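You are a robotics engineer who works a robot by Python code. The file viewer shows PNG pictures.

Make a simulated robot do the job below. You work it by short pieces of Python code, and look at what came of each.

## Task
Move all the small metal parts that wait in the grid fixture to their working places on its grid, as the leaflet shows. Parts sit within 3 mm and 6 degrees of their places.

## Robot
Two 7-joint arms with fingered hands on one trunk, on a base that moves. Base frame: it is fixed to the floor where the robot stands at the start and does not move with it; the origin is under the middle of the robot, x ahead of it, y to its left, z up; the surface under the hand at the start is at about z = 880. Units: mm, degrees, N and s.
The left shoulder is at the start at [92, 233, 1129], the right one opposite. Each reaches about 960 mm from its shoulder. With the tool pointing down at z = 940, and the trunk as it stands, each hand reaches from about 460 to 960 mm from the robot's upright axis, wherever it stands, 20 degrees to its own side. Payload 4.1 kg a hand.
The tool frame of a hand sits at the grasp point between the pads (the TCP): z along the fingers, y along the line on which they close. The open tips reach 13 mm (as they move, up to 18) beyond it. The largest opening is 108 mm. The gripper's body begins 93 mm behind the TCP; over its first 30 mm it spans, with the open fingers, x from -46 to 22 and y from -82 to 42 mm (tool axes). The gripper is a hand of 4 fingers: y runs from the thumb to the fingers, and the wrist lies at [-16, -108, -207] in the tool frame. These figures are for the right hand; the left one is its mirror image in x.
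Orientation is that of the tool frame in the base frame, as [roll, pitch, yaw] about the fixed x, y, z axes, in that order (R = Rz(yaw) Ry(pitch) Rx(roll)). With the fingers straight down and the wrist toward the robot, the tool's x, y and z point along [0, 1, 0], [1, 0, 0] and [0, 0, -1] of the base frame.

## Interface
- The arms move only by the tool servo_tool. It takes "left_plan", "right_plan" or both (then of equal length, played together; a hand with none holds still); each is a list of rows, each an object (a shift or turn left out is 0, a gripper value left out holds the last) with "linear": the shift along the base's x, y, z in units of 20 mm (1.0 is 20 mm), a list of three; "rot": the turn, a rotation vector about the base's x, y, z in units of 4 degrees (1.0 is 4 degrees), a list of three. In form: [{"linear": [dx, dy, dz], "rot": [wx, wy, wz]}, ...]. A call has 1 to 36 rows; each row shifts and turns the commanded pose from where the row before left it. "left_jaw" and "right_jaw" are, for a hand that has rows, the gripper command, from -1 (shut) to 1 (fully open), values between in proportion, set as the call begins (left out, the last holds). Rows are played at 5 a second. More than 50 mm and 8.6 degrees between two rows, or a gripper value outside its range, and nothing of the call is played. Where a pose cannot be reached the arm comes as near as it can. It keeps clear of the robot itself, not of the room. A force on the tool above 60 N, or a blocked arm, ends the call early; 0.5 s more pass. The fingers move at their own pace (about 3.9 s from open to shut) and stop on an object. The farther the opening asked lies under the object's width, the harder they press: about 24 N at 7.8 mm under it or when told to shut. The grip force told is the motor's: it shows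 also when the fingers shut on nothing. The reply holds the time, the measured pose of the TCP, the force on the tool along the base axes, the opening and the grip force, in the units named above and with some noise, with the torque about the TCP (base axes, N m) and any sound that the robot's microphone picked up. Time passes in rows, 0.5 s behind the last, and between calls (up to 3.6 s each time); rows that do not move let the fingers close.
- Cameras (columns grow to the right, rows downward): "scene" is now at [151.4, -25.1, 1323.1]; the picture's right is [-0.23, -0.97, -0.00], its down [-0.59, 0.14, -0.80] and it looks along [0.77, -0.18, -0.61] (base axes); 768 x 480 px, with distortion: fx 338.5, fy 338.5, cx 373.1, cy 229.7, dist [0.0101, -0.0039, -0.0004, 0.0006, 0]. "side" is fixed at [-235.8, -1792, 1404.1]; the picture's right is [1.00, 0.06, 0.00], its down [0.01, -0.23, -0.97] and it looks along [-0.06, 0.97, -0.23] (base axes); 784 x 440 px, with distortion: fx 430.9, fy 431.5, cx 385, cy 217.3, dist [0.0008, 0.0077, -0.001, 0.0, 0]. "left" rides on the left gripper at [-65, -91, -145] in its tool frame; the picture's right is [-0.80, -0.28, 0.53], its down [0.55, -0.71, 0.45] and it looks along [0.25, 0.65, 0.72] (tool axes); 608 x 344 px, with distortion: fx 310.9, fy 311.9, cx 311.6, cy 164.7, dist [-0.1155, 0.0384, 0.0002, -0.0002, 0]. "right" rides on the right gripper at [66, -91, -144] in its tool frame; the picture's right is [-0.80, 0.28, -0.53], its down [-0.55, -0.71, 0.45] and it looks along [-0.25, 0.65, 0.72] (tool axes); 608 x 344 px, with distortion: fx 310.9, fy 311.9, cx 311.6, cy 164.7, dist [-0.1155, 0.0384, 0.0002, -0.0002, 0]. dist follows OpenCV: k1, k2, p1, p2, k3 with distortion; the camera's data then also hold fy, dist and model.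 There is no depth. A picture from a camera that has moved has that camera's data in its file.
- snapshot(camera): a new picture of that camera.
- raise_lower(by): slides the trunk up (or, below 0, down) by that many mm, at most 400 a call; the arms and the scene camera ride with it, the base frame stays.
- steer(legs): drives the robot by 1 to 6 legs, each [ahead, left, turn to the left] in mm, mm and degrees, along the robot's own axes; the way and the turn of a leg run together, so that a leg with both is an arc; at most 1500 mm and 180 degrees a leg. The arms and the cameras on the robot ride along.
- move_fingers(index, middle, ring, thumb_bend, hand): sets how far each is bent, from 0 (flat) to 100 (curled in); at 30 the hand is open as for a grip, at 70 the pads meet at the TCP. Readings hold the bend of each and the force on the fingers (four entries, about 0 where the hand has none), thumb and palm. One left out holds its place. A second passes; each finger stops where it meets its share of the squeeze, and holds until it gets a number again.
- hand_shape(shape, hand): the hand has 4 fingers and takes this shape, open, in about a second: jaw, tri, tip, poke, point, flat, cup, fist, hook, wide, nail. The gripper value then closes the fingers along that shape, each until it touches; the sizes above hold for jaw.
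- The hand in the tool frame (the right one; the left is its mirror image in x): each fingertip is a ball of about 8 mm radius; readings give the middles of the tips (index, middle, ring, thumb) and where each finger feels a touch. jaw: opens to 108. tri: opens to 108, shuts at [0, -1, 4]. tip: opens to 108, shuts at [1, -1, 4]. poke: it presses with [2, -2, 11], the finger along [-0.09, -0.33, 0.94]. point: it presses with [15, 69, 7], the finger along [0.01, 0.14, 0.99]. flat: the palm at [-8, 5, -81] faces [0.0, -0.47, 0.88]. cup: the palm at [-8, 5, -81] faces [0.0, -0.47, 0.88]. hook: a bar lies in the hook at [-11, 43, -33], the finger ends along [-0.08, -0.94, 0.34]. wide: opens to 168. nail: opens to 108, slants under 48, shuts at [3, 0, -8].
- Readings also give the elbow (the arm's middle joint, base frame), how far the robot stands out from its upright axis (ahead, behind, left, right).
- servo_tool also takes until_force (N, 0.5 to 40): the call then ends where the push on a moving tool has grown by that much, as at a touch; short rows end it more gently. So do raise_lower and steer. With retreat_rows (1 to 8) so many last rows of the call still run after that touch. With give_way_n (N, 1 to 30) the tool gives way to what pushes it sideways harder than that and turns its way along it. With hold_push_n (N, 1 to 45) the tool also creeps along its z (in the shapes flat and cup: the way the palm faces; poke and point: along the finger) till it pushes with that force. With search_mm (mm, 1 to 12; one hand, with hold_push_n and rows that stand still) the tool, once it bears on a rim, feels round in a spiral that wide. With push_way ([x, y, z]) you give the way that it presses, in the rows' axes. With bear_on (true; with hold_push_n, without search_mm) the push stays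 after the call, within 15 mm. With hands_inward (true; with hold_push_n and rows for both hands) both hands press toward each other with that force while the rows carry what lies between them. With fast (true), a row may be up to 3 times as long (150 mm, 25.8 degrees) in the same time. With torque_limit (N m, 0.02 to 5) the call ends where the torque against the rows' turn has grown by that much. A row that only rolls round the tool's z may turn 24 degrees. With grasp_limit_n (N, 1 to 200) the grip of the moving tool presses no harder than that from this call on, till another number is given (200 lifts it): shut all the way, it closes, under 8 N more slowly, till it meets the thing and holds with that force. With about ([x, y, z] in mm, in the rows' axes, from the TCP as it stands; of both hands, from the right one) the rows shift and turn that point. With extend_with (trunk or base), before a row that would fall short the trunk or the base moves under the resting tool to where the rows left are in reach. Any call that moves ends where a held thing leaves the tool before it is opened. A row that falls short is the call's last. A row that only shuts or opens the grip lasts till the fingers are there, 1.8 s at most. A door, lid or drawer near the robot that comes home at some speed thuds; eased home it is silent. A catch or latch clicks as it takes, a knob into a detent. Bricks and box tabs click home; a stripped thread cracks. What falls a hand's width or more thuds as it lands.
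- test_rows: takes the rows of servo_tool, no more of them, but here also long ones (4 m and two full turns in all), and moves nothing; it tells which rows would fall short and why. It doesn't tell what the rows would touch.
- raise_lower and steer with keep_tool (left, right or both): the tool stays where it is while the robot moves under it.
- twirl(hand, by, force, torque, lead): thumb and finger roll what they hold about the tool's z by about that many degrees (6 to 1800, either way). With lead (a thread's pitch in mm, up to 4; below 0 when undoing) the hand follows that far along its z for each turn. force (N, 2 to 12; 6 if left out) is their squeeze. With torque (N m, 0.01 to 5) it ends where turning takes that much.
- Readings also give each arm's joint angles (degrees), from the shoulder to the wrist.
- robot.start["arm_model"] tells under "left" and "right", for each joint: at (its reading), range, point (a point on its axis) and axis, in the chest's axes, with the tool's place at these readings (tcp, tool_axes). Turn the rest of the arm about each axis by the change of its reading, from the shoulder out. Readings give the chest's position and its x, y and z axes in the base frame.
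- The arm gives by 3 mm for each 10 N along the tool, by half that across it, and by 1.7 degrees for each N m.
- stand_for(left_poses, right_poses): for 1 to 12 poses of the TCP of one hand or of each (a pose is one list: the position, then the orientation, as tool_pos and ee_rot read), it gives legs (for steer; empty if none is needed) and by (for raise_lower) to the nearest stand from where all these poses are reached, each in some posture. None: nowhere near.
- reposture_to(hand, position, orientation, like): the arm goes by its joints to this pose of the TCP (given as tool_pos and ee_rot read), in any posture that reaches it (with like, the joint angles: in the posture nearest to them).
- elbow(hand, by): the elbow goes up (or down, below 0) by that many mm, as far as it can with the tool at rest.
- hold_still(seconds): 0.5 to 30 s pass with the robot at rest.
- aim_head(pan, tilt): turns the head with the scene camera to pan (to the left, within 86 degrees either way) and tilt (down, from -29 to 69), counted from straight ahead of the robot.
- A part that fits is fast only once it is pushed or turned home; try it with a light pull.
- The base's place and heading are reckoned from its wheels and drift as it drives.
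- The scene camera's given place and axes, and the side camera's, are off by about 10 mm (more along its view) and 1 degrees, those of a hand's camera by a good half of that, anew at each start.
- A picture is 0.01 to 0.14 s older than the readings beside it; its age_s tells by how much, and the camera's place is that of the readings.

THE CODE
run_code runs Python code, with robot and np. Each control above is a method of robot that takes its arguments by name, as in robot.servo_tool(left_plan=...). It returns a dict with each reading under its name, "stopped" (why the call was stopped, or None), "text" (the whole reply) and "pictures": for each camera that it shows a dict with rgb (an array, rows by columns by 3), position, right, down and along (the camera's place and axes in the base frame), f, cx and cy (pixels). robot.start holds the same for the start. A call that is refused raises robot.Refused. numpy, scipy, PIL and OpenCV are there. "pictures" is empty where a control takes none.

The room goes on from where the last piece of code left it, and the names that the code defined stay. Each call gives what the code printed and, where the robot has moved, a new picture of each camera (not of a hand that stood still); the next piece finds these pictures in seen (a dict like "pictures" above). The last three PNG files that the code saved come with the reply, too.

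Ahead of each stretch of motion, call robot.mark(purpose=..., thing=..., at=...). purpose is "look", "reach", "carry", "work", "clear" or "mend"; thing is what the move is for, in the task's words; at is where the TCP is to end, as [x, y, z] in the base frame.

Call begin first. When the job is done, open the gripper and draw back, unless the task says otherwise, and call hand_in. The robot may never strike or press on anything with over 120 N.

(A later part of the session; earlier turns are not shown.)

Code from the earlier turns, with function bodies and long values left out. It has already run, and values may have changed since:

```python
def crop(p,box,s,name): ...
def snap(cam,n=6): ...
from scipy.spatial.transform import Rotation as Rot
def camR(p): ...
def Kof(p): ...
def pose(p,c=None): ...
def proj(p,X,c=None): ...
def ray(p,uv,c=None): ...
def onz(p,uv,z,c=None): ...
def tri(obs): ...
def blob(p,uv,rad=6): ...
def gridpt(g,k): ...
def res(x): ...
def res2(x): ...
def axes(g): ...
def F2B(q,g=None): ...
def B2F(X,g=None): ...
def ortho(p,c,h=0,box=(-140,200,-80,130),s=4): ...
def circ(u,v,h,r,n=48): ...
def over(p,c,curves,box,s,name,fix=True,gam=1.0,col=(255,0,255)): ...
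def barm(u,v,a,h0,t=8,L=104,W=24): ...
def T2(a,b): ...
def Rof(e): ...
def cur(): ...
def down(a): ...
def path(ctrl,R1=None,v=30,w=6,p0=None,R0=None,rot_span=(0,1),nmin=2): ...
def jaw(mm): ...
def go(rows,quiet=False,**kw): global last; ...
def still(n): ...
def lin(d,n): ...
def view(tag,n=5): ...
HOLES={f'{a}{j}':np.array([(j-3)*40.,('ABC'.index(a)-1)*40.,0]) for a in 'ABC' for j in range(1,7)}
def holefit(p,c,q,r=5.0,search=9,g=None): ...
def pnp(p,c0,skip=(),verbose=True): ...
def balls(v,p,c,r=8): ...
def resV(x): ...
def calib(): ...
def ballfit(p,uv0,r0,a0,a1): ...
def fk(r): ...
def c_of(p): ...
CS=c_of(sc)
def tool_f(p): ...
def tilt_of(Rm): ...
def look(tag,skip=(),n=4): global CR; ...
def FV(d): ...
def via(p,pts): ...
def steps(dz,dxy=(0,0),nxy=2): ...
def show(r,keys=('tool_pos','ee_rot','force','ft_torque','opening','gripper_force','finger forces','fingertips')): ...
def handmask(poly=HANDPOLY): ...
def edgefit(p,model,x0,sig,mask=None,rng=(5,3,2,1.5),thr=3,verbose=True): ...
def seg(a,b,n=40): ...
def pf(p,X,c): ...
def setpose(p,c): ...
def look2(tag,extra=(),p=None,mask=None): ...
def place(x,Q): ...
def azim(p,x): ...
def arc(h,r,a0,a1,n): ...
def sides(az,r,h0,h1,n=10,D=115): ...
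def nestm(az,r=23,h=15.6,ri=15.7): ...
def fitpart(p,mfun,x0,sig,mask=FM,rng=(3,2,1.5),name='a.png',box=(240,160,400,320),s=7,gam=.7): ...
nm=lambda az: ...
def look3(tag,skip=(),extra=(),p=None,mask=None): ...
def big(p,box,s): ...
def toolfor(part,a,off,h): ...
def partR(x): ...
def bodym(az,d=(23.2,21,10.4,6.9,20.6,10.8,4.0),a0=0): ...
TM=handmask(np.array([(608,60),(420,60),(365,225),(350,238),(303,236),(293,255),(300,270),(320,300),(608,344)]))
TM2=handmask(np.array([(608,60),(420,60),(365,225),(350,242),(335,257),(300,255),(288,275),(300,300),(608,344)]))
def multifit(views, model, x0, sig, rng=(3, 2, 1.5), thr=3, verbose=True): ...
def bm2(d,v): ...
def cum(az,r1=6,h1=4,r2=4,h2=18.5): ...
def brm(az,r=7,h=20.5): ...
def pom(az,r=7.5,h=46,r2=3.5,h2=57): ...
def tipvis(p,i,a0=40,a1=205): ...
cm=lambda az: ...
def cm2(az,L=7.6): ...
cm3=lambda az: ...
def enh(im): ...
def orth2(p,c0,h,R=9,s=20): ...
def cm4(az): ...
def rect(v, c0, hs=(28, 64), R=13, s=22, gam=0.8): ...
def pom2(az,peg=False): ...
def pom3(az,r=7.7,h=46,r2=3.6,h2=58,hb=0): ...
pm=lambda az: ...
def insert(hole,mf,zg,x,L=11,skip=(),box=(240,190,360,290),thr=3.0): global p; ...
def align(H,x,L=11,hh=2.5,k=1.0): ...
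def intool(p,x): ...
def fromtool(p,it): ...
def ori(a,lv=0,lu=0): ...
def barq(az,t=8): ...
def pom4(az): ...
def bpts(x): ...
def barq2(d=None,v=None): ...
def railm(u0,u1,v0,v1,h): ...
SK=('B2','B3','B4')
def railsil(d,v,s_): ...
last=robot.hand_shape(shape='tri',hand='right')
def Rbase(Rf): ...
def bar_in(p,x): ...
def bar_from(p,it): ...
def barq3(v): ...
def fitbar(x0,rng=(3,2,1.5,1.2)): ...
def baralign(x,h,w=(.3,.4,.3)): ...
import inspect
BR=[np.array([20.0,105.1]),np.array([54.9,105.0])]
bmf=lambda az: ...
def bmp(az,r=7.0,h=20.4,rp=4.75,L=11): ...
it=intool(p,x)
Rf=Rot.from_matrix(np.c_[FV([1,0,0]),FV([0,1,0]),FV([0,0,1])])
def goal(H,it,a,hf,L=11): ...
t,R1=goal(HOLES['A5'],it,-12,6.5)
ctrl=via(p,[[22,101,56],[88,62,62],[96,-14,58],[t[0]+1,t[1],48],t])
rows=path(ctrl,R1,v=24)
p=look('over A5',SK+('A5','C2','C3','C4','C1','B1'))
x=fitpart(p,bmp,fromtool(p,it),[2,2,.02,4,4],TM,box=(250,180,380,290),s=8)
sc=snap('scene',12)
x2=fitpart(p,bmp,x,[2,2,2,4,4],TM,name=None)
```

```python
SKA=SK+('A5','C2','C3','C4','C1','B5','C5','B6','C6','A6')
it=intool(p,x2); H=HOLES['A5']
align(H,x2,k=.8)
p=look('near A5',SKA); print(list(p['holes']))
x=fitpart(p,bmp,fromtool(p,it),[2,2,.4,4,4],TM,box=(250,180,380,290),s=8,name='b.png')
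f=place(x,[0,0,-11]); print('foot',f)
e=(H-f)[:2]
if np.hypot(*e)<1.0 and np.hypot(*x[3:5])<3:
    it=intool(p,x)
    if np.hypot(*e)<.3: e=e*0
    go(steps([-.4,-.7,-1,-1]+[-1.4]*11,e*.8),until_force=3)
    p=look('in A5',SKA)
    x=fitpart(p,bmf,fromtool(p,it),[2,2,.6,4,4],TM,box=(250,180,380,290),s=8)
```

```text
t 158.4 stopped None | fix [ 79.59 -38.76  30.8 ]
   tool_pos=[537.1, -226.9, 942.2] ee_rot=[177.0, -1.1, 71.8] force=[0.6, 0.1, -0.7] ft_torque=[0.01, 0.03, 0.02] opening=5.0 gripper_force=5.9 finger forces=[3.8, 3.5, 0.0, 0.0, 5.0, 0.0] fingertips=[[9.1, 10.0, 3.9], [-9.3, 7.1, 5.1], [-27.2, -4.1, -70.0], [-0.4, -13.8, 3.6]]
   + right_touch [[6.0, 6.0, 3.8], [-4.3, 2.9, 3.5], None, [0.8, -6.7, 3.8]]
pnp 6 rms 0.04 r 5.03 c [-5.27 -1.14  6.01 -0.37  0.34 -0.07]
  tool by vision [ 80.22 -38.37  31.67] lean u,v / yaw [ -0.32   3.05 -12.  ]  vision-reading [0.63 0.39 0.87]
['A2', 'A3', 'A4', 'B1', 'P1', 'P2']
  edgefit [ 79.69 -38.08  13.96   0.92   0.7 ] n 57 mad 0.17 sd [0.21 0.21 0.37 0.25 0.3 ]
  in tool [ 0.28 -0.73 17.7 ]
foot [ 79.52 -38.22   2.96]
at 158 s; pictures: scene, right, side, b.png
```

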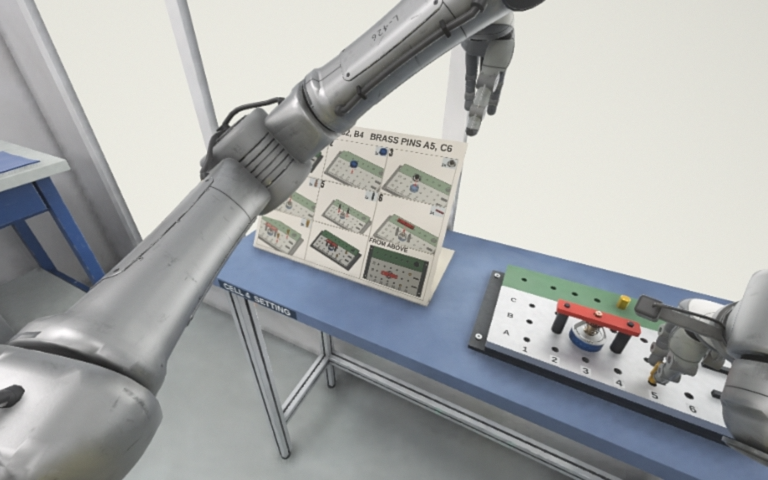

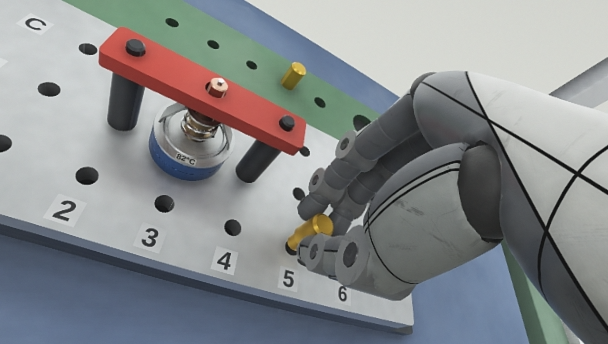

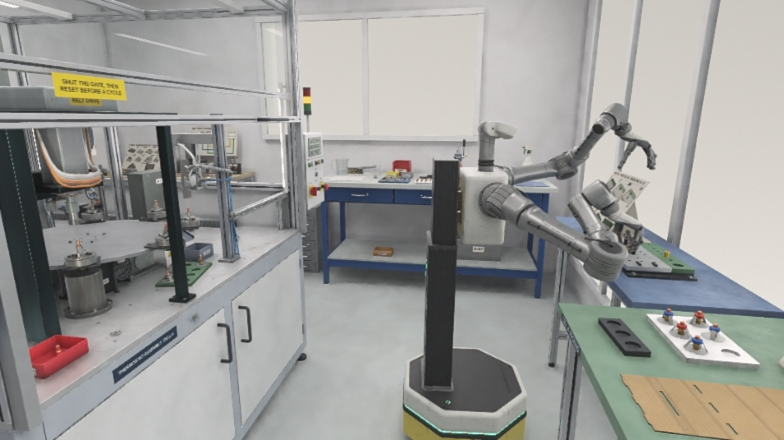

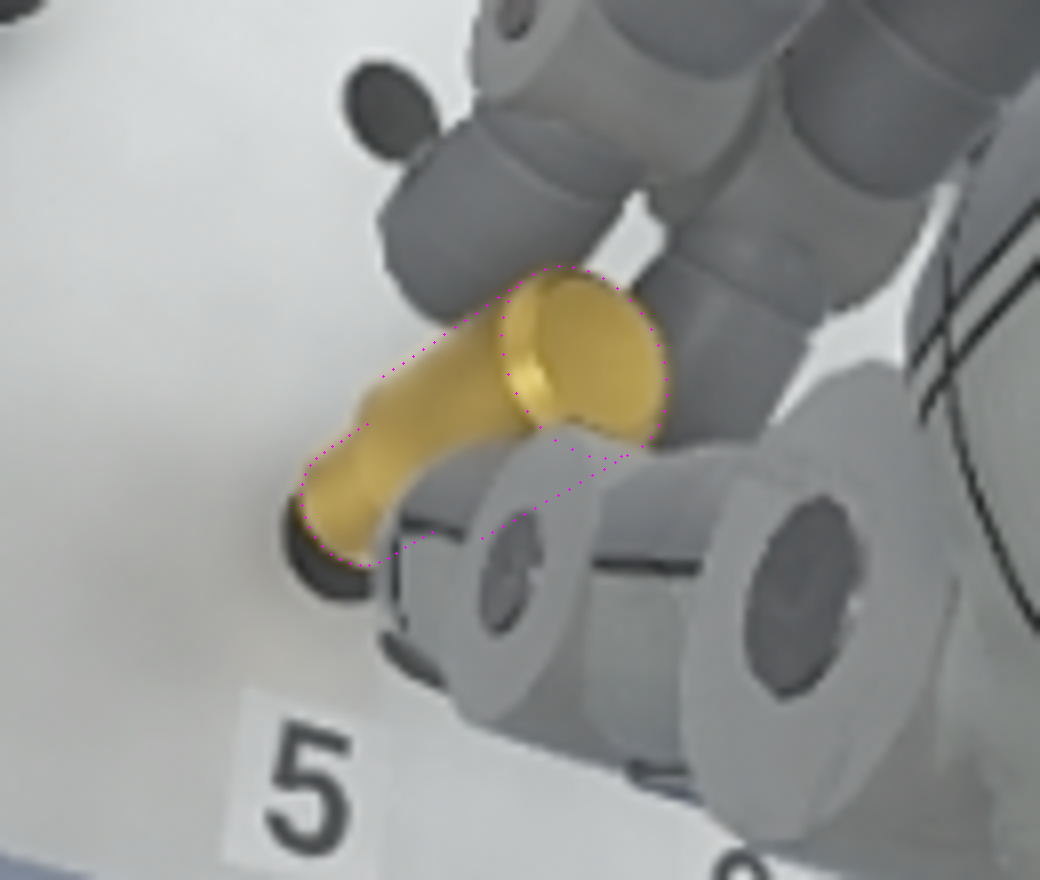

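```python
def nudge_insert(H,sk,x,tol=.8,gain=.8):
    global p
    it=intool(p,x); f=place(x,[0,0,-11]); e=(H-f)[:2]
    if np.hypot(*e)>tol:
        dz=min(0,1.8-f[2])
        go(steps([dz/2,dz/2],e*gain))
        p=look('near',sk)
        x=fitpart(p,bmp,fromtool(p,it),[2,2,.3,4,4],TM,box=(250,180,380,290),s=8,name='b.png')
        f=place(x,[0,0,-11]); print('foot',f); e=(H-f)[:2]
    if np.hypot(*e)<1.0 and np.hypot(*x[3:5])<3:
        it=intool(p,x)
        if np.hypot(*e)<.35: e=e*0
        go(steps([-.4,-.7,-1,-1]+[-1.4]*11,e*.7),until_force=3)
        p=look('in',sk)
        x=fitpart(p,bmf,fromtool(p,it),[2,2,.6,4,4],TM,box=(250,180,380,290),s=8)
    else: print('not inserted')
    return x
x=nudge_insert(H,SKA,x)
```

```text
t 159.5 stopped None | fix [ 81.64 -39.13  30.7 ]
   tool_pos=[536.5, -228.9, 942.1] ee_rot=[177.0, -1.1, 71.8] force=[0.4, -0.4, 0.5] ft_torque=[-0.03, 0.02, -0.01] opening=4.5 gripper_force=5.7 finger forces=[3.8, 3.5, 0.0, 0.0, 5.0, 0.0] fingertips=[[9.1, 10.0, 3.9], [-9.0, 5.2, 5.0], [-27.2, -4.1, -70.0], [-0.4, -13.8, 3.6]]
   + right_touch [[5.7, 5.8, 4.4], [-4.1, 3.3, 4.0], None, [1.1, -7.0, 3.1]]
pnp 6 rms 0.03 r 5.01 c [-5.13 -0.44  6.36 -0.27  0.36 -0.06]
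  tool by vision [ 80.46 -38.95  30.39] lean u,v / yaw [ -0.33   3.09 -12.01]  vision-reading [-1.18  0.19 -0.31]
  edgefit [ 79.9  -38.49  12.59   0.99  -0.33] n 59 mad 0.17 sd [0.17 0.17 0.3  0.25 0.28]
  in tool [ 0.35 -0.59 17.8 ]
foot [ 79.7  -38.43   1.59]
not inserted
at 159 s; pictures: scene, side, b.png
```

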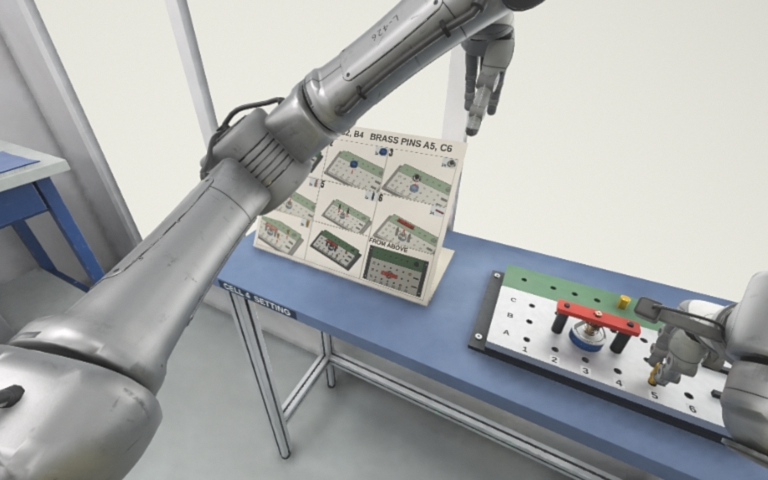

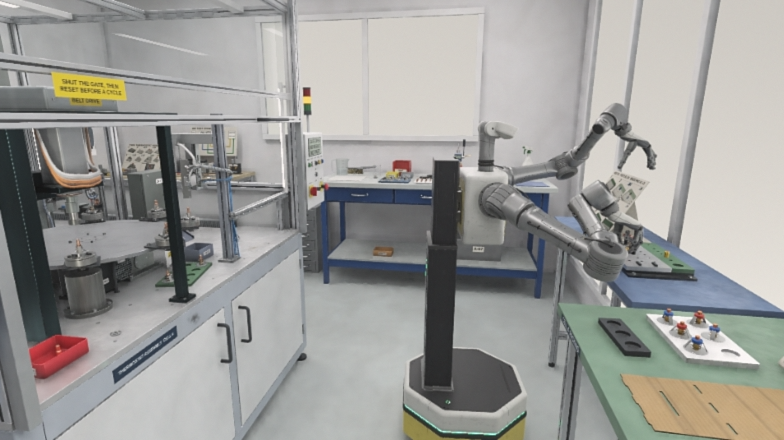

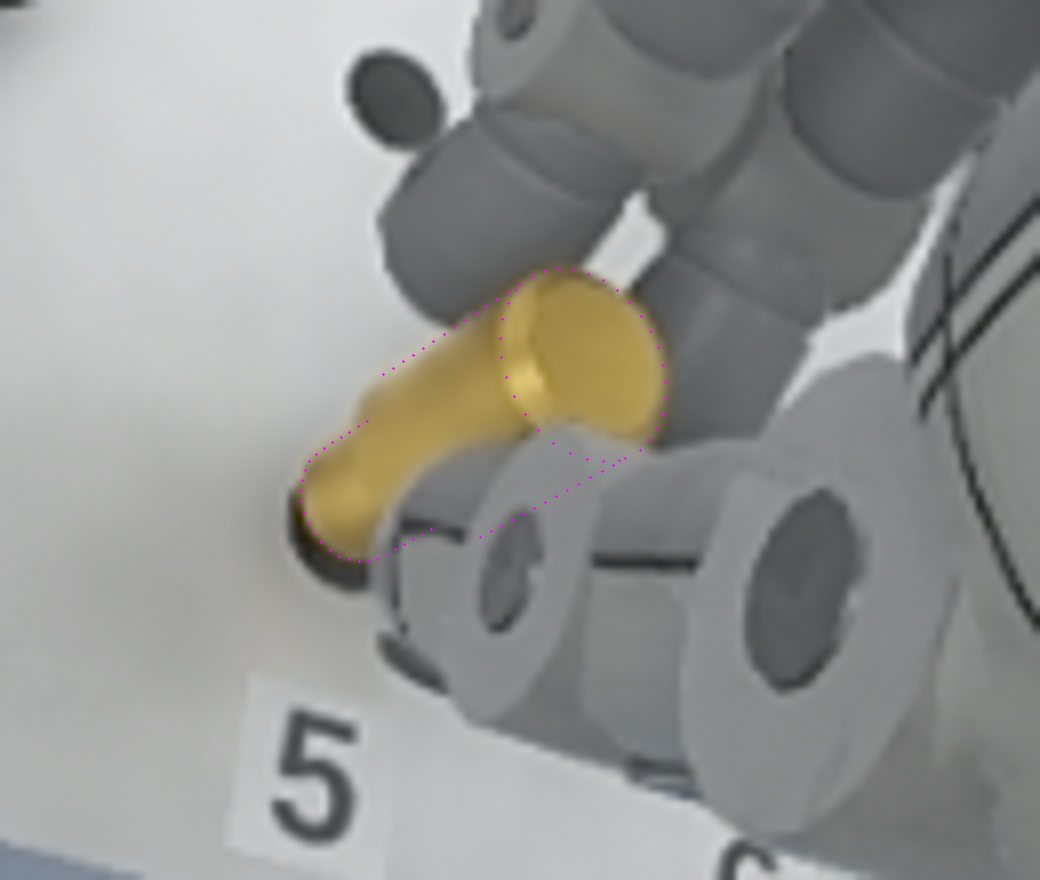

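```python
it=intool(p,x)
go(steps([0,-.2,-.5,-.8,-1]+[-1.4]*11,(0.4,-1.35)),until_force=3)
p=look('in',SKA)
x=fitpart(p,bmf,fromtool(p,it),[2,2,.6,4,4],TM,box=(250,180,380,290),s=8)
```

```text
t 163.1 stopped stopped in row 15 (right hand): the force on the tool changed by as much as was asked; the commanded pose now lies on the row's line, as far along as the tool got | fix [ 81.07 -40.3   18.2 ]
   tool_pos=[535.4, -228.2, 929.6] ee_rot=[177.0, -1.1, 71.8] force=[-0.9, -0.4, 2.2] ft_torque=[0.0, -0.01, 0.0] opening=4.3 gripper_force=6.2 finger forces=[4.1, 2.5, 0.0, 0.1, 5.1, 0.1] fingertips=[[9.3, 10.0, 5.2], [-10.0, 6.4, 3.7], [-27.2, -4.1, -70.0], [-0.6, -12.0, 3.3]]
   + right_touch [[7.0, 5.7, 4.4], [-4.8, 4.1, 4.0], None, [2.0, -5.7, 2.4]]
pnp 5 rms 0.07 r 5.04 c [-5.59 -0.26  5.3  -0.36  0.34  0.01]
  tool by vision [ 80.68 -40.87  17.84] lean u,v / yaw [ -0.33   3.06 -12.02]  vision-reading [-0.39 -0.57 -0.36]
  edgefit [ 81.06 -39.6   -0.59  -1.01   0.94] n 45 mad 0.18 sd [0.4  0.47 0.71 0.44 0.65]
  in tool [-0.42  0.38 18.47]
at 163 s; pictures: scene, right, side, a.png
```

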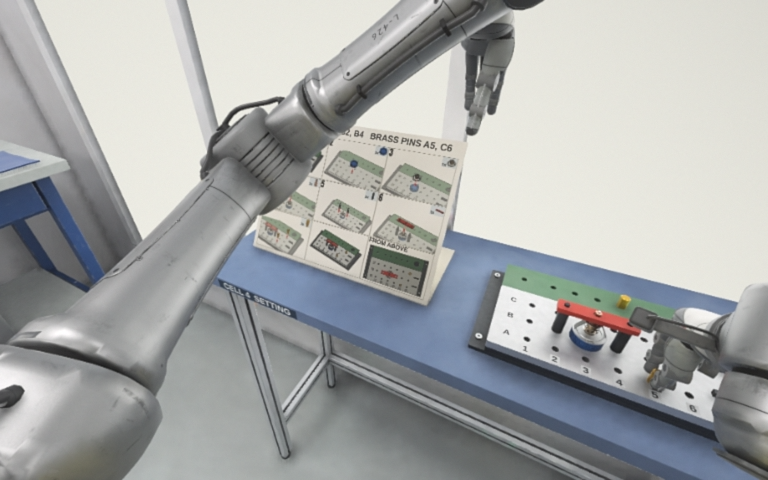

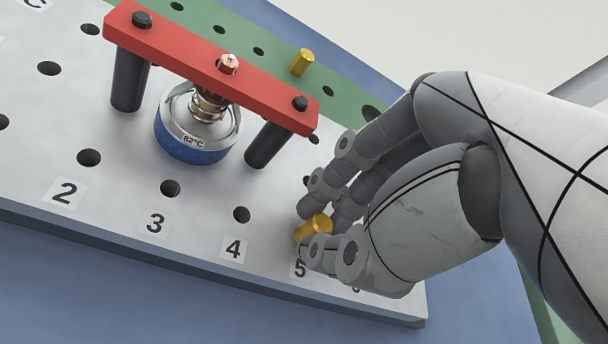

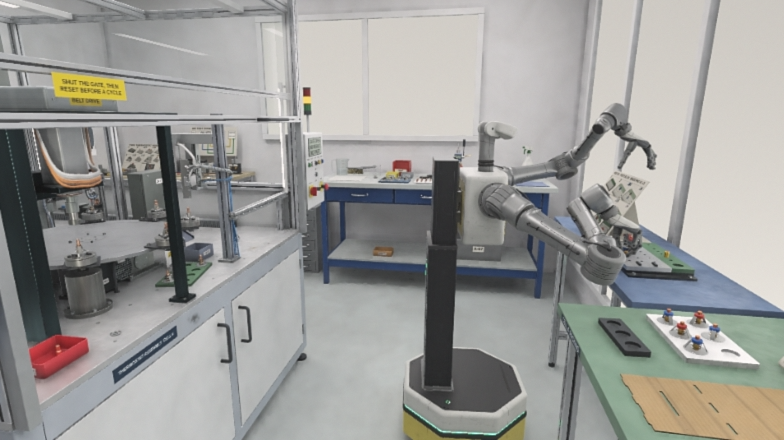

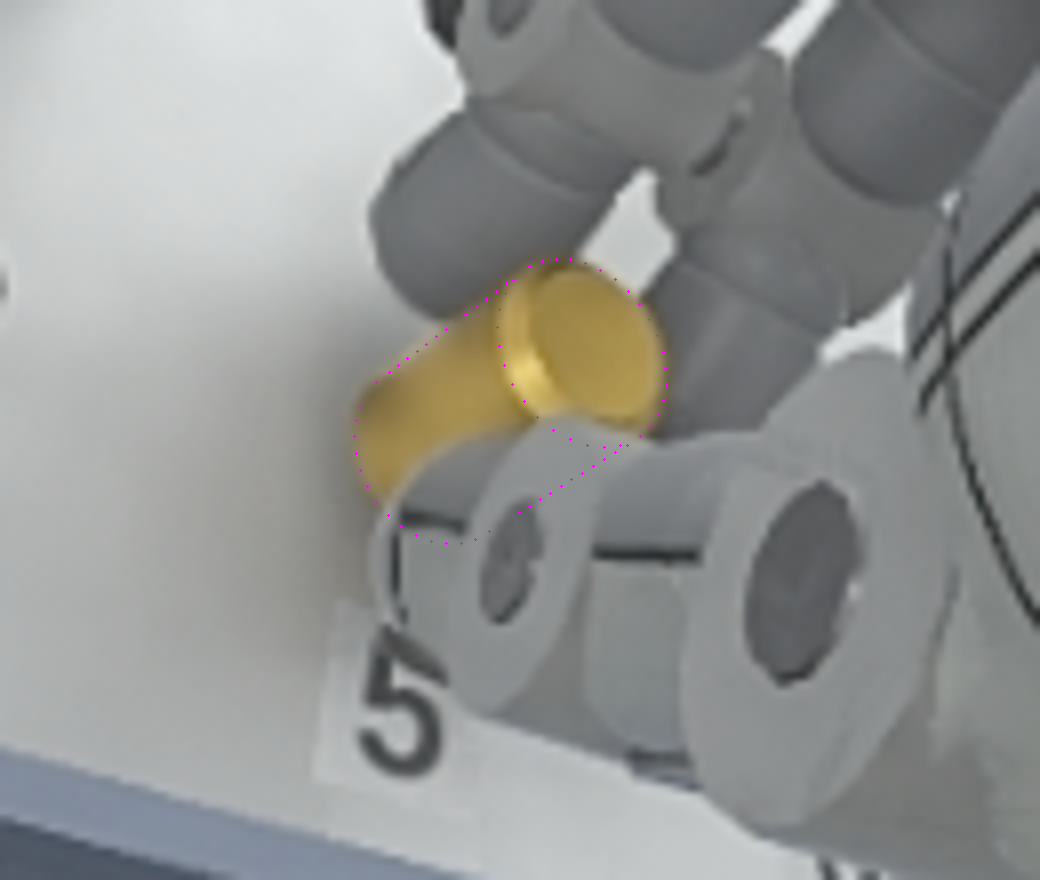

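```python
robot.mark(purpose='clear',thing='brass pin',at=F2B([81,-41,45]).tolist())
go(still(1),right_jaw=jaw(30))
p=look('free A5',SKA)
x=fitpart(p,bmf,np.r_[80,-40,0,0,0],[2,2,.01,4,4],TM2,box=(250,180,380,290),s=8,name='b.png')
if max(last['right_finger forces'])<.6 and np.hypot(x[0]-80,x[1]+40)<1.5:
    t1=toolfor(BR[1],0,[-0.8,0.2],37)
    robot.mark(purpose='reach',thing='second brass pin',at=F2B(toolfor(BR[1],0,[-0.8,0.2],17.2)).tolist())
    ctrl=via(p,[[80.8,-41.5,50],[92,-20,58],[94,60,60],[t1[0]+2,t1[1],56],t1])
    go(path(ctrl,down(0),v=26))
    HOLES['Q1']=np.array([20.,105.,0])
    p=look3('over brass2',skip=SK+('A5',))
    x=fitpart(p,bmf,np.r_[BR[1],0,0,0],[2,2,.01,1,1],TM2,box=(230,170,400,300),s=7)
```

```text
t 164.7 stopped None | fix [ 81.05 -40.11  17.7 ]
   tool_pos=[535.6, -228.2, 929.1] ee_rot=[177.0, -1.1, 71.8] force=[-0.3, 0.2, -0.1] ft_torque=[-0.01, -0.03, -0.02] opening=29.6 gripper_force=0.1 finger forces=[0.0, 0.0, 0.0, 0.0, 0.1, 0.0] fingertips=[[9.0, 23.2, 5.0], [-10.0, 22.7, 4.1], [-27.4, -8.3, -60.3], [-0.4, -24.5, 2.6]]
   + right_mean force [-0.08, 0.09, 0.33]
pnp 5 rms 0.06 r 5.03 c [-5.55 -0.24  5.28 -0.34  0.33  0.02]
  tool by vision [ 80.63 -40.67  17.36] lean u,v / yaw [ -0.34   3.06 -12.  ]  vision-reading [-0.41 -0.56 -0.34]
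  edgefit [ 80.21 -39.29  -0.    -0.75  -0.7 ] n 72 mad 0.21 sd [0.12 0.11 0.01 0.44 0.37]
  in tool [ 0.41  0.37 17.41]
t 167.4 stopped None | fix [ 54.92 103.79  36.7 ]
   tool_pos=[681.5, -218.1, 948.1] ee_rot=[179.9, -0.1, 83.9] force=[-1.1, -0.3, 0.6] ft_torque=[-0.02, -0.02, 0.03] opening=29.7 gripper_force=0.0 finger forces=[0.0, 0.0, 0.0, 0.0, 0.0, 0.0] fingertips=[[9.0, 23.2, 5.0], [-10.0, 22.7, 4.1], [-27.4, -8.3, -60.3], [-0.4, -24.5, 2.6]]
  edgefit [-4.43 -2.55  6.32 -0.88  0.26  0.13] n 306 mad 0.10 sd [0.19 0.33 0.11 0.09 0.06 0.04]
  holes ['C2', 'C3', 'N', 'P1', 'P2', 'Q1']
  tool by vision [ 54.05 103.6   37.33] lean u,v / yaw [ 0.07 -0.47 -0.11]  vision-reading [-0.87 -0.19  0.63]
  edgefit [ 54.98 105.18  -0.    -0.48  -0.43] n 75 mad 0.12 sd [0.1  0.11 0.01 0.36 0.38]
  in tool [-0.88  1.89 37.32]
at 167 s; pictures: scene, right, side, b.png, a.png
```

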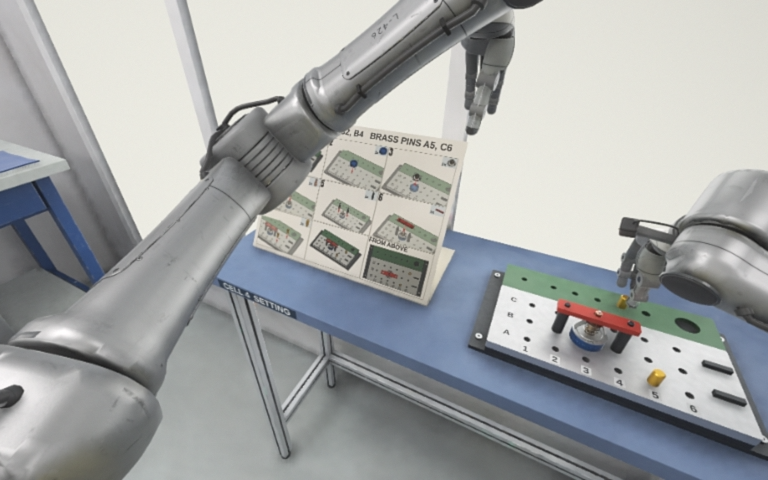

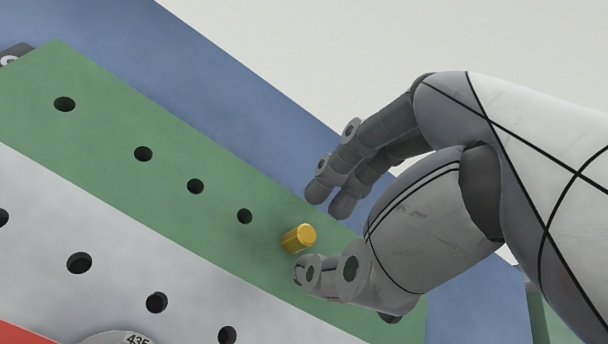

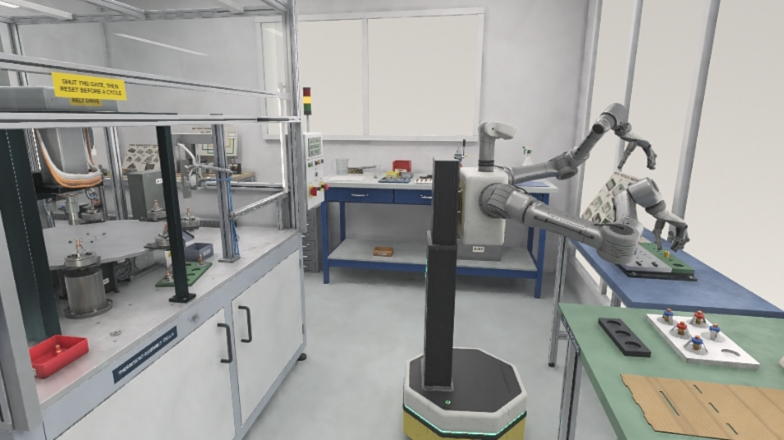

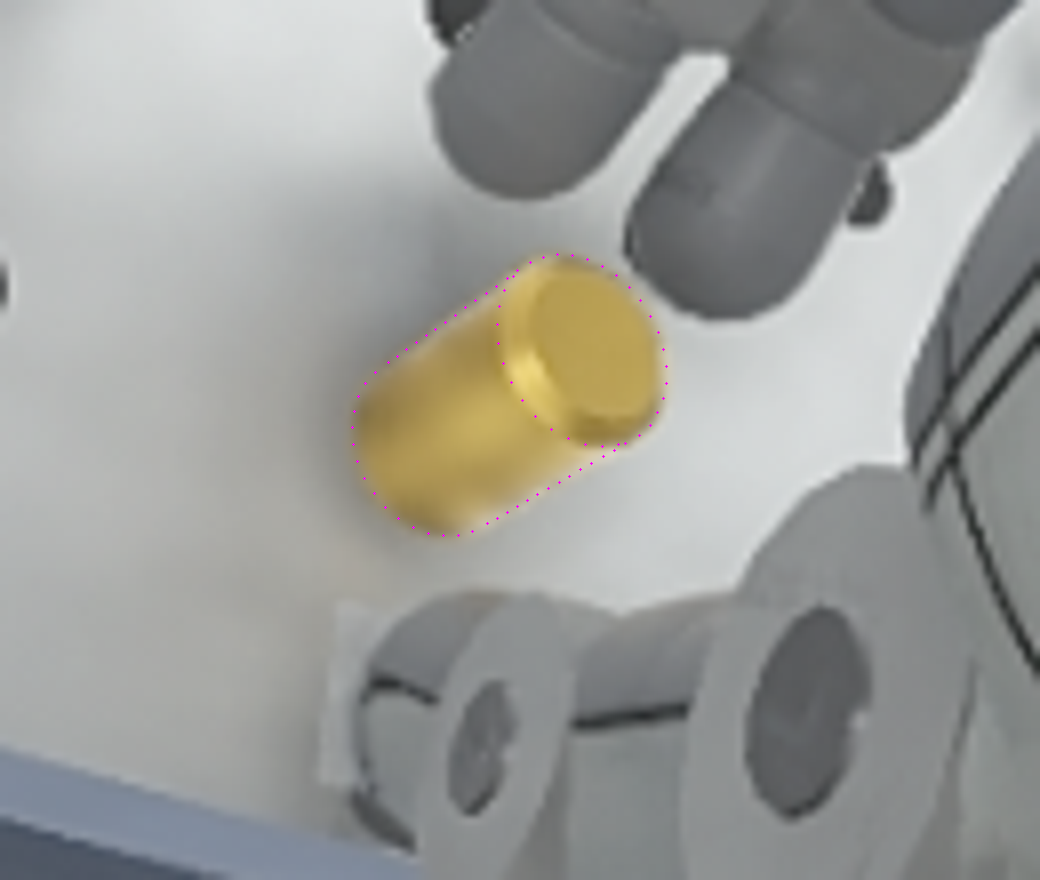

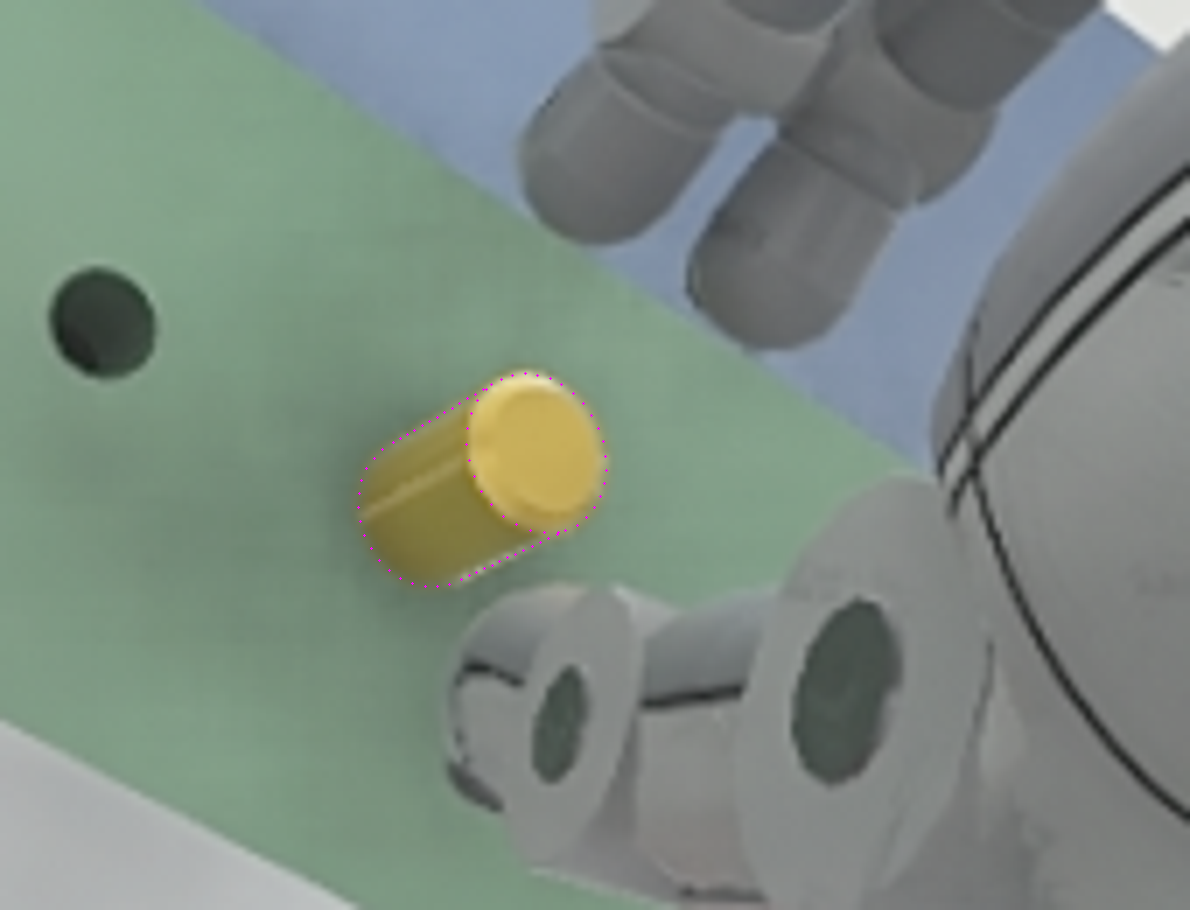

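```python
t=toolfor(x[:2],0,[-1.7,0.2],17.2); d=t-p['t']; print(d)
go(steps([d[2]*w for w in (.2,.32,.28,.14,.06)],d[:2]))
p=look3('at brass2',skip=SK+('A5',))
x=fitpart(p,bmf,np.r_[BR[1],0,0,0],[2,2,.01,2,2],TM2,box=(230,170,400,300),s=7,name='b.png')
o=intool(p,x)[0]
if abs(o[0]+1.5)<1.2 and abs(o[1]-.2)<1.1:
    go(still(4),right_jaw=-1,grasp_limit_n=5)
    p=look3('grip brass2',skip=SK+('A5',))
    x=fitpart(p,bmf,np.r_[BR[1],0,0,0],[2,2,.01,2,2],TM,box=(250,180,380,290),s=8)
```

```text
[ -0.77   1.38 -20.13]
t 168.7 stopped None | fix [ 53.95 104.39  15.6 ]
   tool_pos=[682.2, -217.2, 927.0] ee_rot=[179.8, -0.1, 83.9] force=[1.1, -0.4, -0.2] ft_torque=[0.01, 0.0, 0.0] opening=29.7 gripper_force=0.2 finger forces=[0.0, 0.0, 0.0, 0.1, 0.1, 0.1] fingertips=[[9.0, 23.2, 5.0], [-10.0, 22.7, 4.1], [-27.4, -8.3, -60.3], [-0.4, -24.5, 2.6]]
  edgefit [-4.16 -1.48  6.66 -0.47  0.1   0.02] n 297 mad 0.20 sd [0.21 0.23 0.1  0.07 0.07 0.03]
  holes ['C2', 'C3', 'N', 'P1', 'P2', 'Q1']
  tool by vision [ 53.1  104.87  16.51] lean u,v / yaw [-0.06 -0.15  0.18]  vision-reading [-0.85  0.49  0.91]
  edgefit [ 55.02 105.2   -0.    -0.57  -0.4 ] n 75 mad 0.12 sd [0.09 0.11 0.01 0.32 0.35]
  in tool [-1.94  0.36 16.5 ]
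t 170.9 stopped None | fix [ 53.86 104.28  15.6 ]
   tool_pos=[682.1, -217.1, 927.0] ee_rot=[179.8, -0.1, 83.9] force=[0.3, 0.6, -0.7] ft_torque=[-0.01, -0.01, 0.03] opening=4.6 gripper_force=4.4 finger forces=[2.3, 1.9, 0.0, 0.0, 3.5, 0.0] fingertips=[[9.5, 8.5, 5.0], [-9.2, 11.3, 3.8], [-26.8, -6.2, -67.6], [1.0, -12.1, 2.2]]
   + right_mean force [0.05, 0.29, 0.01]
   + right_touch [[5.2, 4.0, 4.2], [-5.4, 5.7, 4.0], None, [-1.0, -5.9, 2.3]]
  edgefit [-4.81 -1.49  6.46 -0.53  0.11 -0.02] n 298 mad 0.20 sd [0.2  0.24 0.1  0.07 0.06 0.03]
  holes ['C2', 'C3', 'N', 'P1', 'P2', 'Q1']
  tool by vision [ 52.55 104.35  16.24] lean u,v / yaw [-0.02 -0.22  0.16]  vision-reading [-1.31  0.07  0.64]
  edgefit [ 55.38 104.74  -0.    -0.16   0.51] n 44 mad 0.26 sd [0.13 0.26 0.01 0.46 0.94]
  in tool [-2.84  0.44 16.24]
at 171 s; pictures: scene, right, side, b.png, a.png
```

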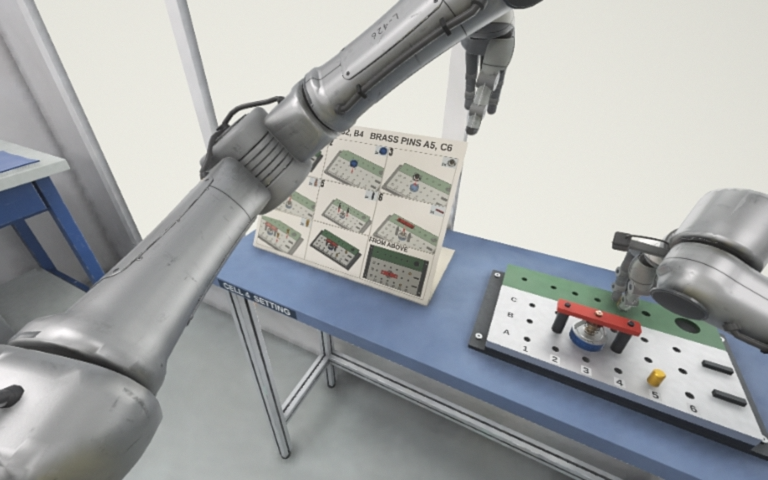

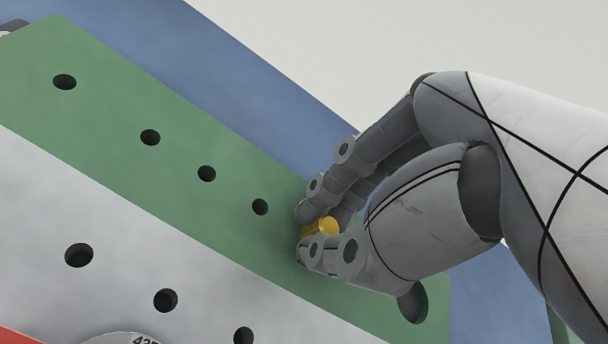

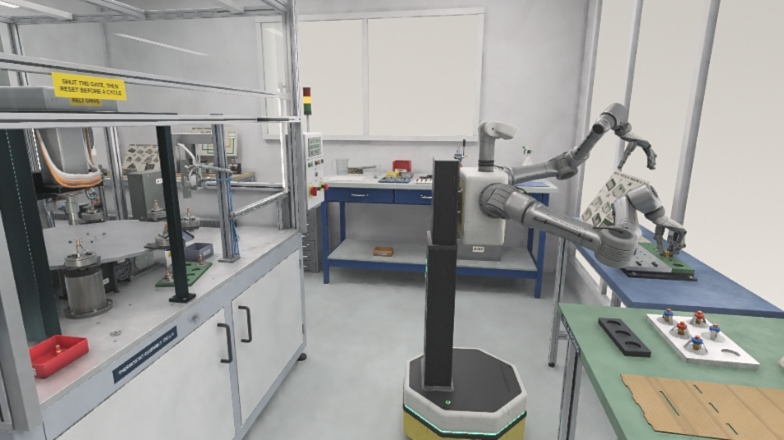

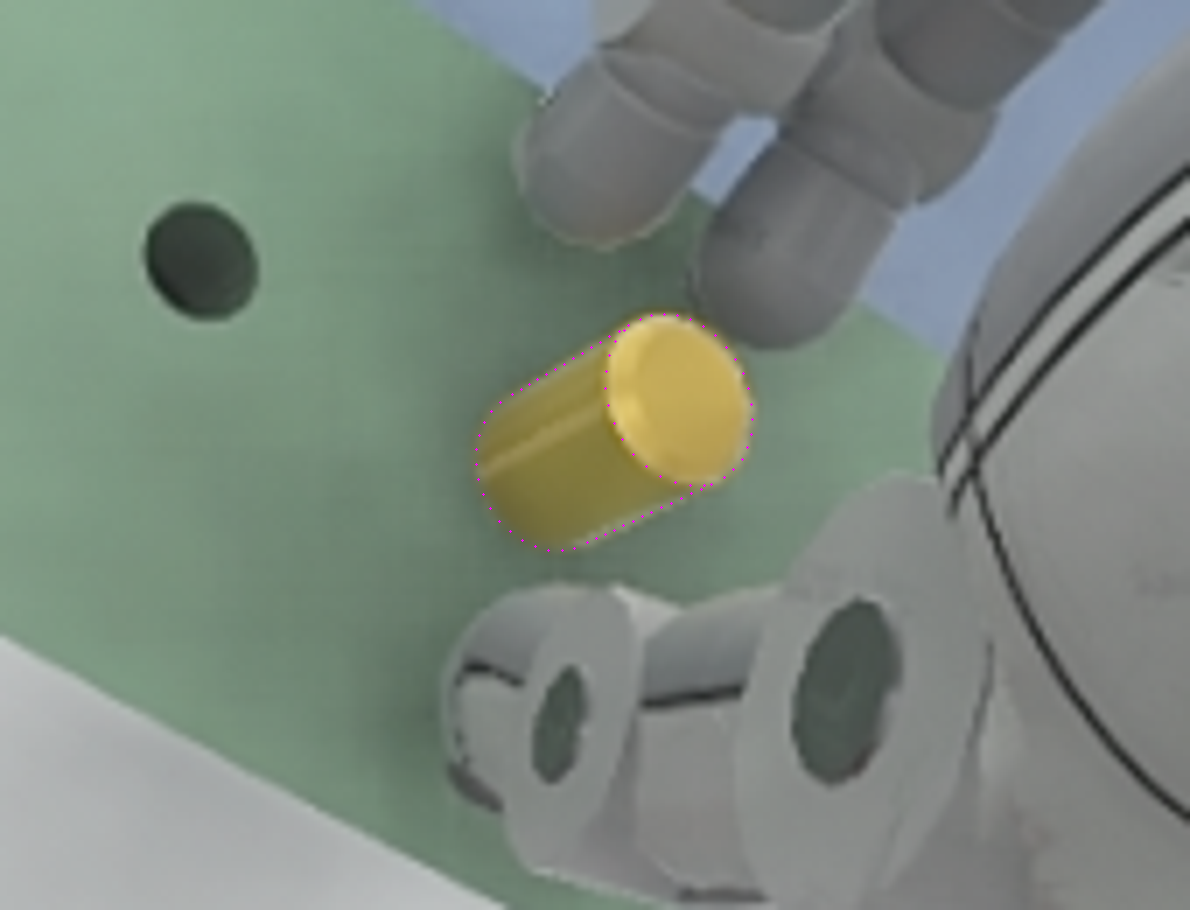

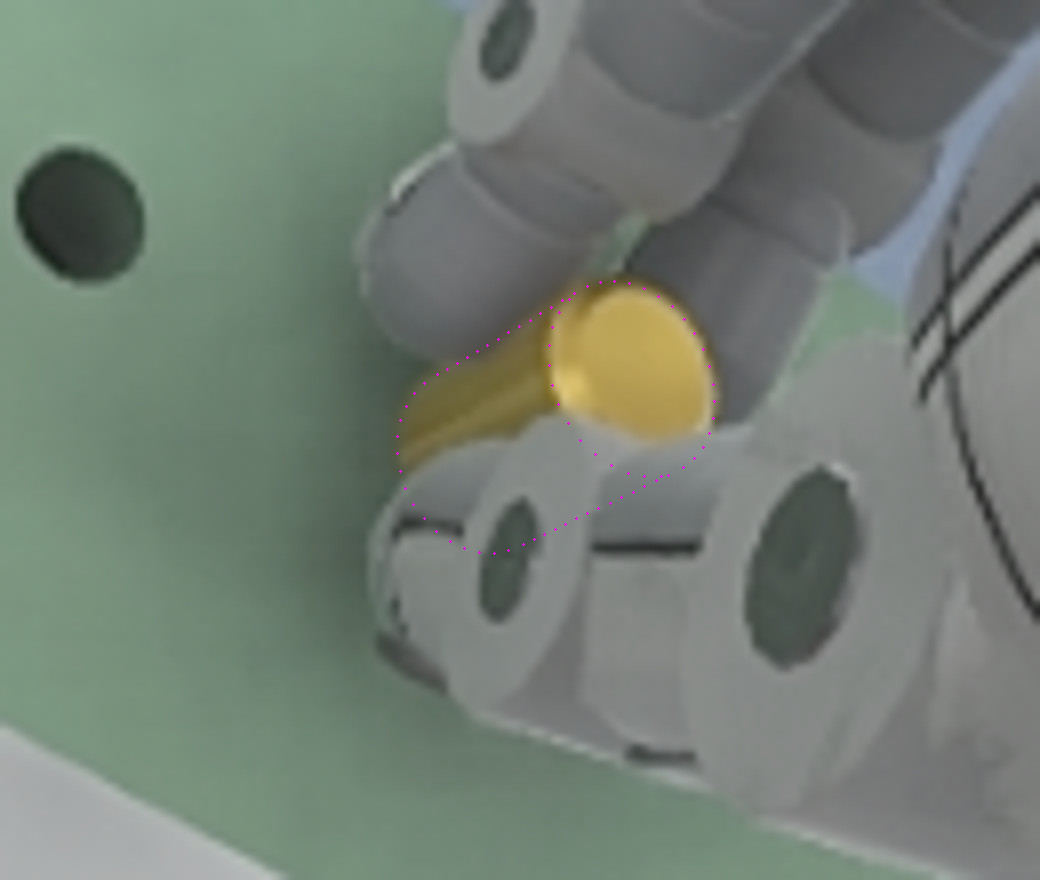

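```python
it=intool(p,x)
robot.mark(purpose='carry',thing='second brass pin',at=F2B([117.5,39.6,16.3]).tolist())
go(steps([1.5,3.5,5,6,5]))
p=look3('lift brass2',skip=SK+('A5',))
x=fitpart(p,bmp,fromtool(p,it),[2,2,.02,4,4],TM,box=(250,180,380,290),s=8)
```

```text
t 172.2 stopped None | fix [ 53.95 105.29  36.7 ]
   tool_pos=[683.1, -217.3, 948.1] ee_rot=[179.8, -0.1, 83.9] force=[-0.5, 0.4, -0.1] ft_torque=[0.0, 0.02, -0.02] opening=6.2 gripper_force=5.4 finger forces=[2.3, 1.9, 0.1, 0.0, 3.7, 0.0] fingertips=[[10.5, 7.3, 3.6], [-10.2, 10.6, 4.4], [-27.8, -5.3, -69.5], [-0.5, -11.6, 3.1]]
   + right_touch [[4.4, 4.6, 4.2], [-6.0, 5.8, 4.3], None, [-0.7, -5.5, 3.3]]
  edgefit [-6.01 -0.46  7.79 -0.42  0.1   0.  ] n 305 mad 0.11 sd [0.23 0.24 0.12 0.07 0.07 0.03]
  holes ['C2', 'C3', 'N', 'P1', 'P2', 'Q1']
  tool by vision [ 52.91 105.17  36.11] lean u,v / yaw [-0.06 -0.23  0.15]  vision-reading [-1.04 -0.12 -0.59]
  edgefit [ 55.67 105.92  19.87   1.62   2.11] n 48 mad 0.25 sd [0.08 0.1  0.02 0.29 0.43]
  in tool [-2.78  0.81 16.23]
at 172 s; pictures: scene, right, side, a.png
```

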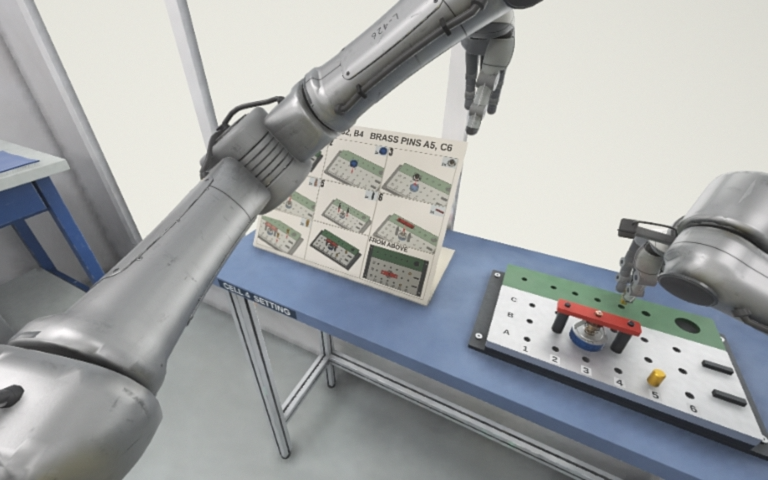

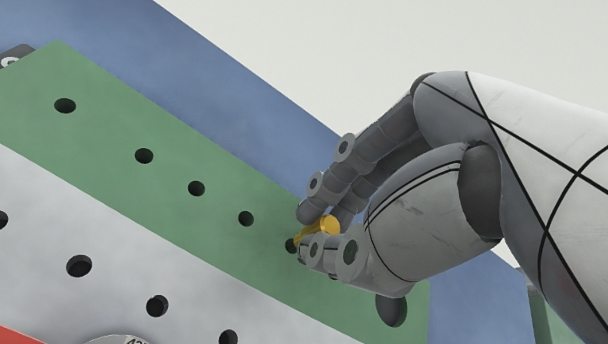

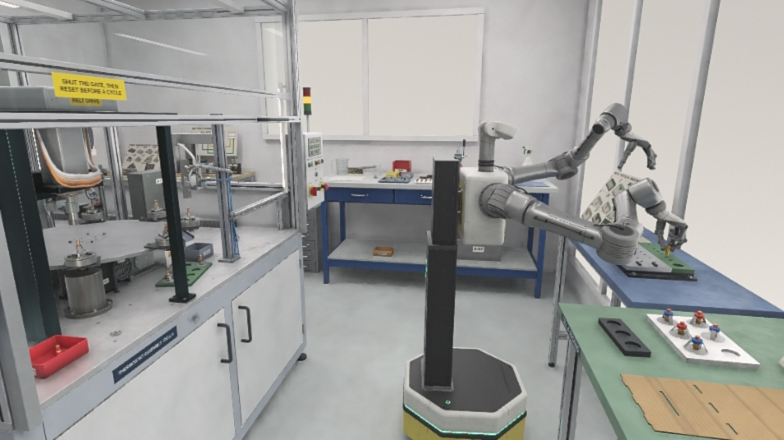

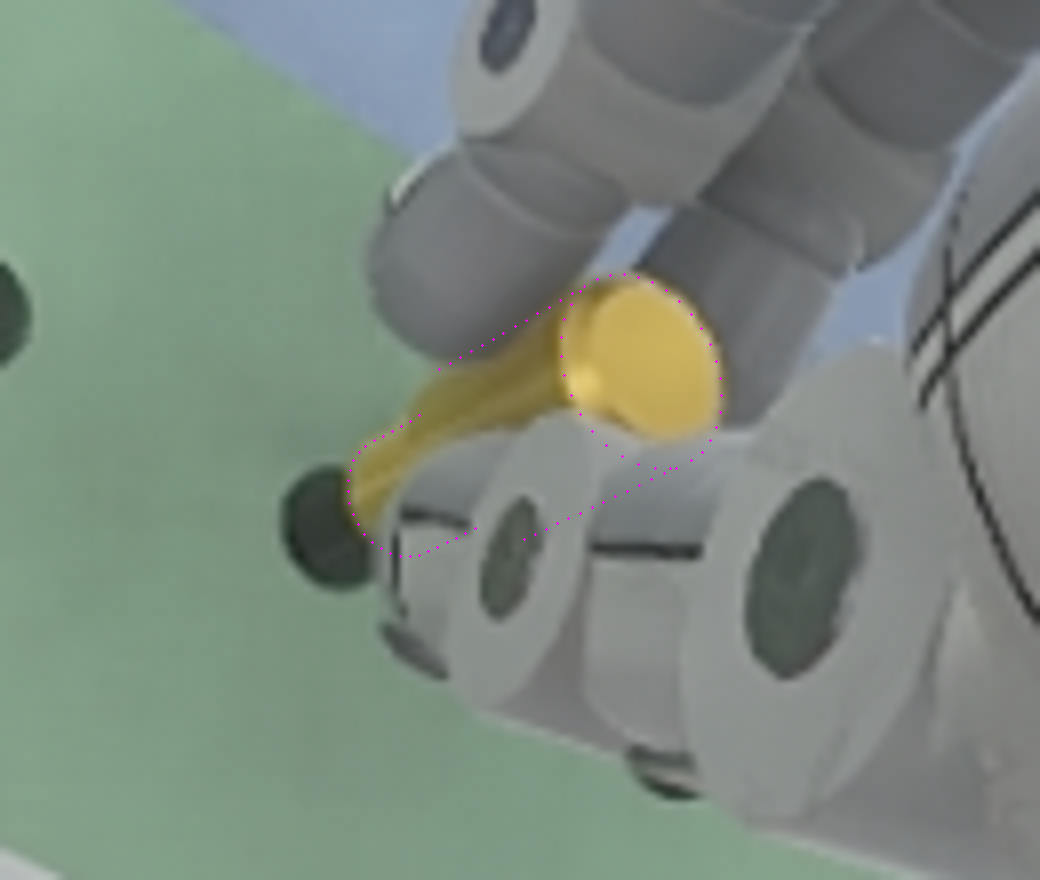

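```python
sc=snap('scene',12); cs=pnp(sc,CS,skip=SK+('A5','C2','C3','C4','Q1'))
g=[np.array([[u,v,0] for v in np.arange(-40,81,2)],float) for u in (130,140,150,160,170)]+[np.array([[u,v,0] for u in np.arange(110,181,2)],float) for v in (-20,0,20,40,60)]
over(sc,sc['c'],g,(660,335,768,425),11,'a.png');
```

```text
pnp 14 rms 0.05 r 4.57 c [  4.19  -7.27 -13.01   0.03   1.14   0.73]
at 172 s; pictures: a.png
```

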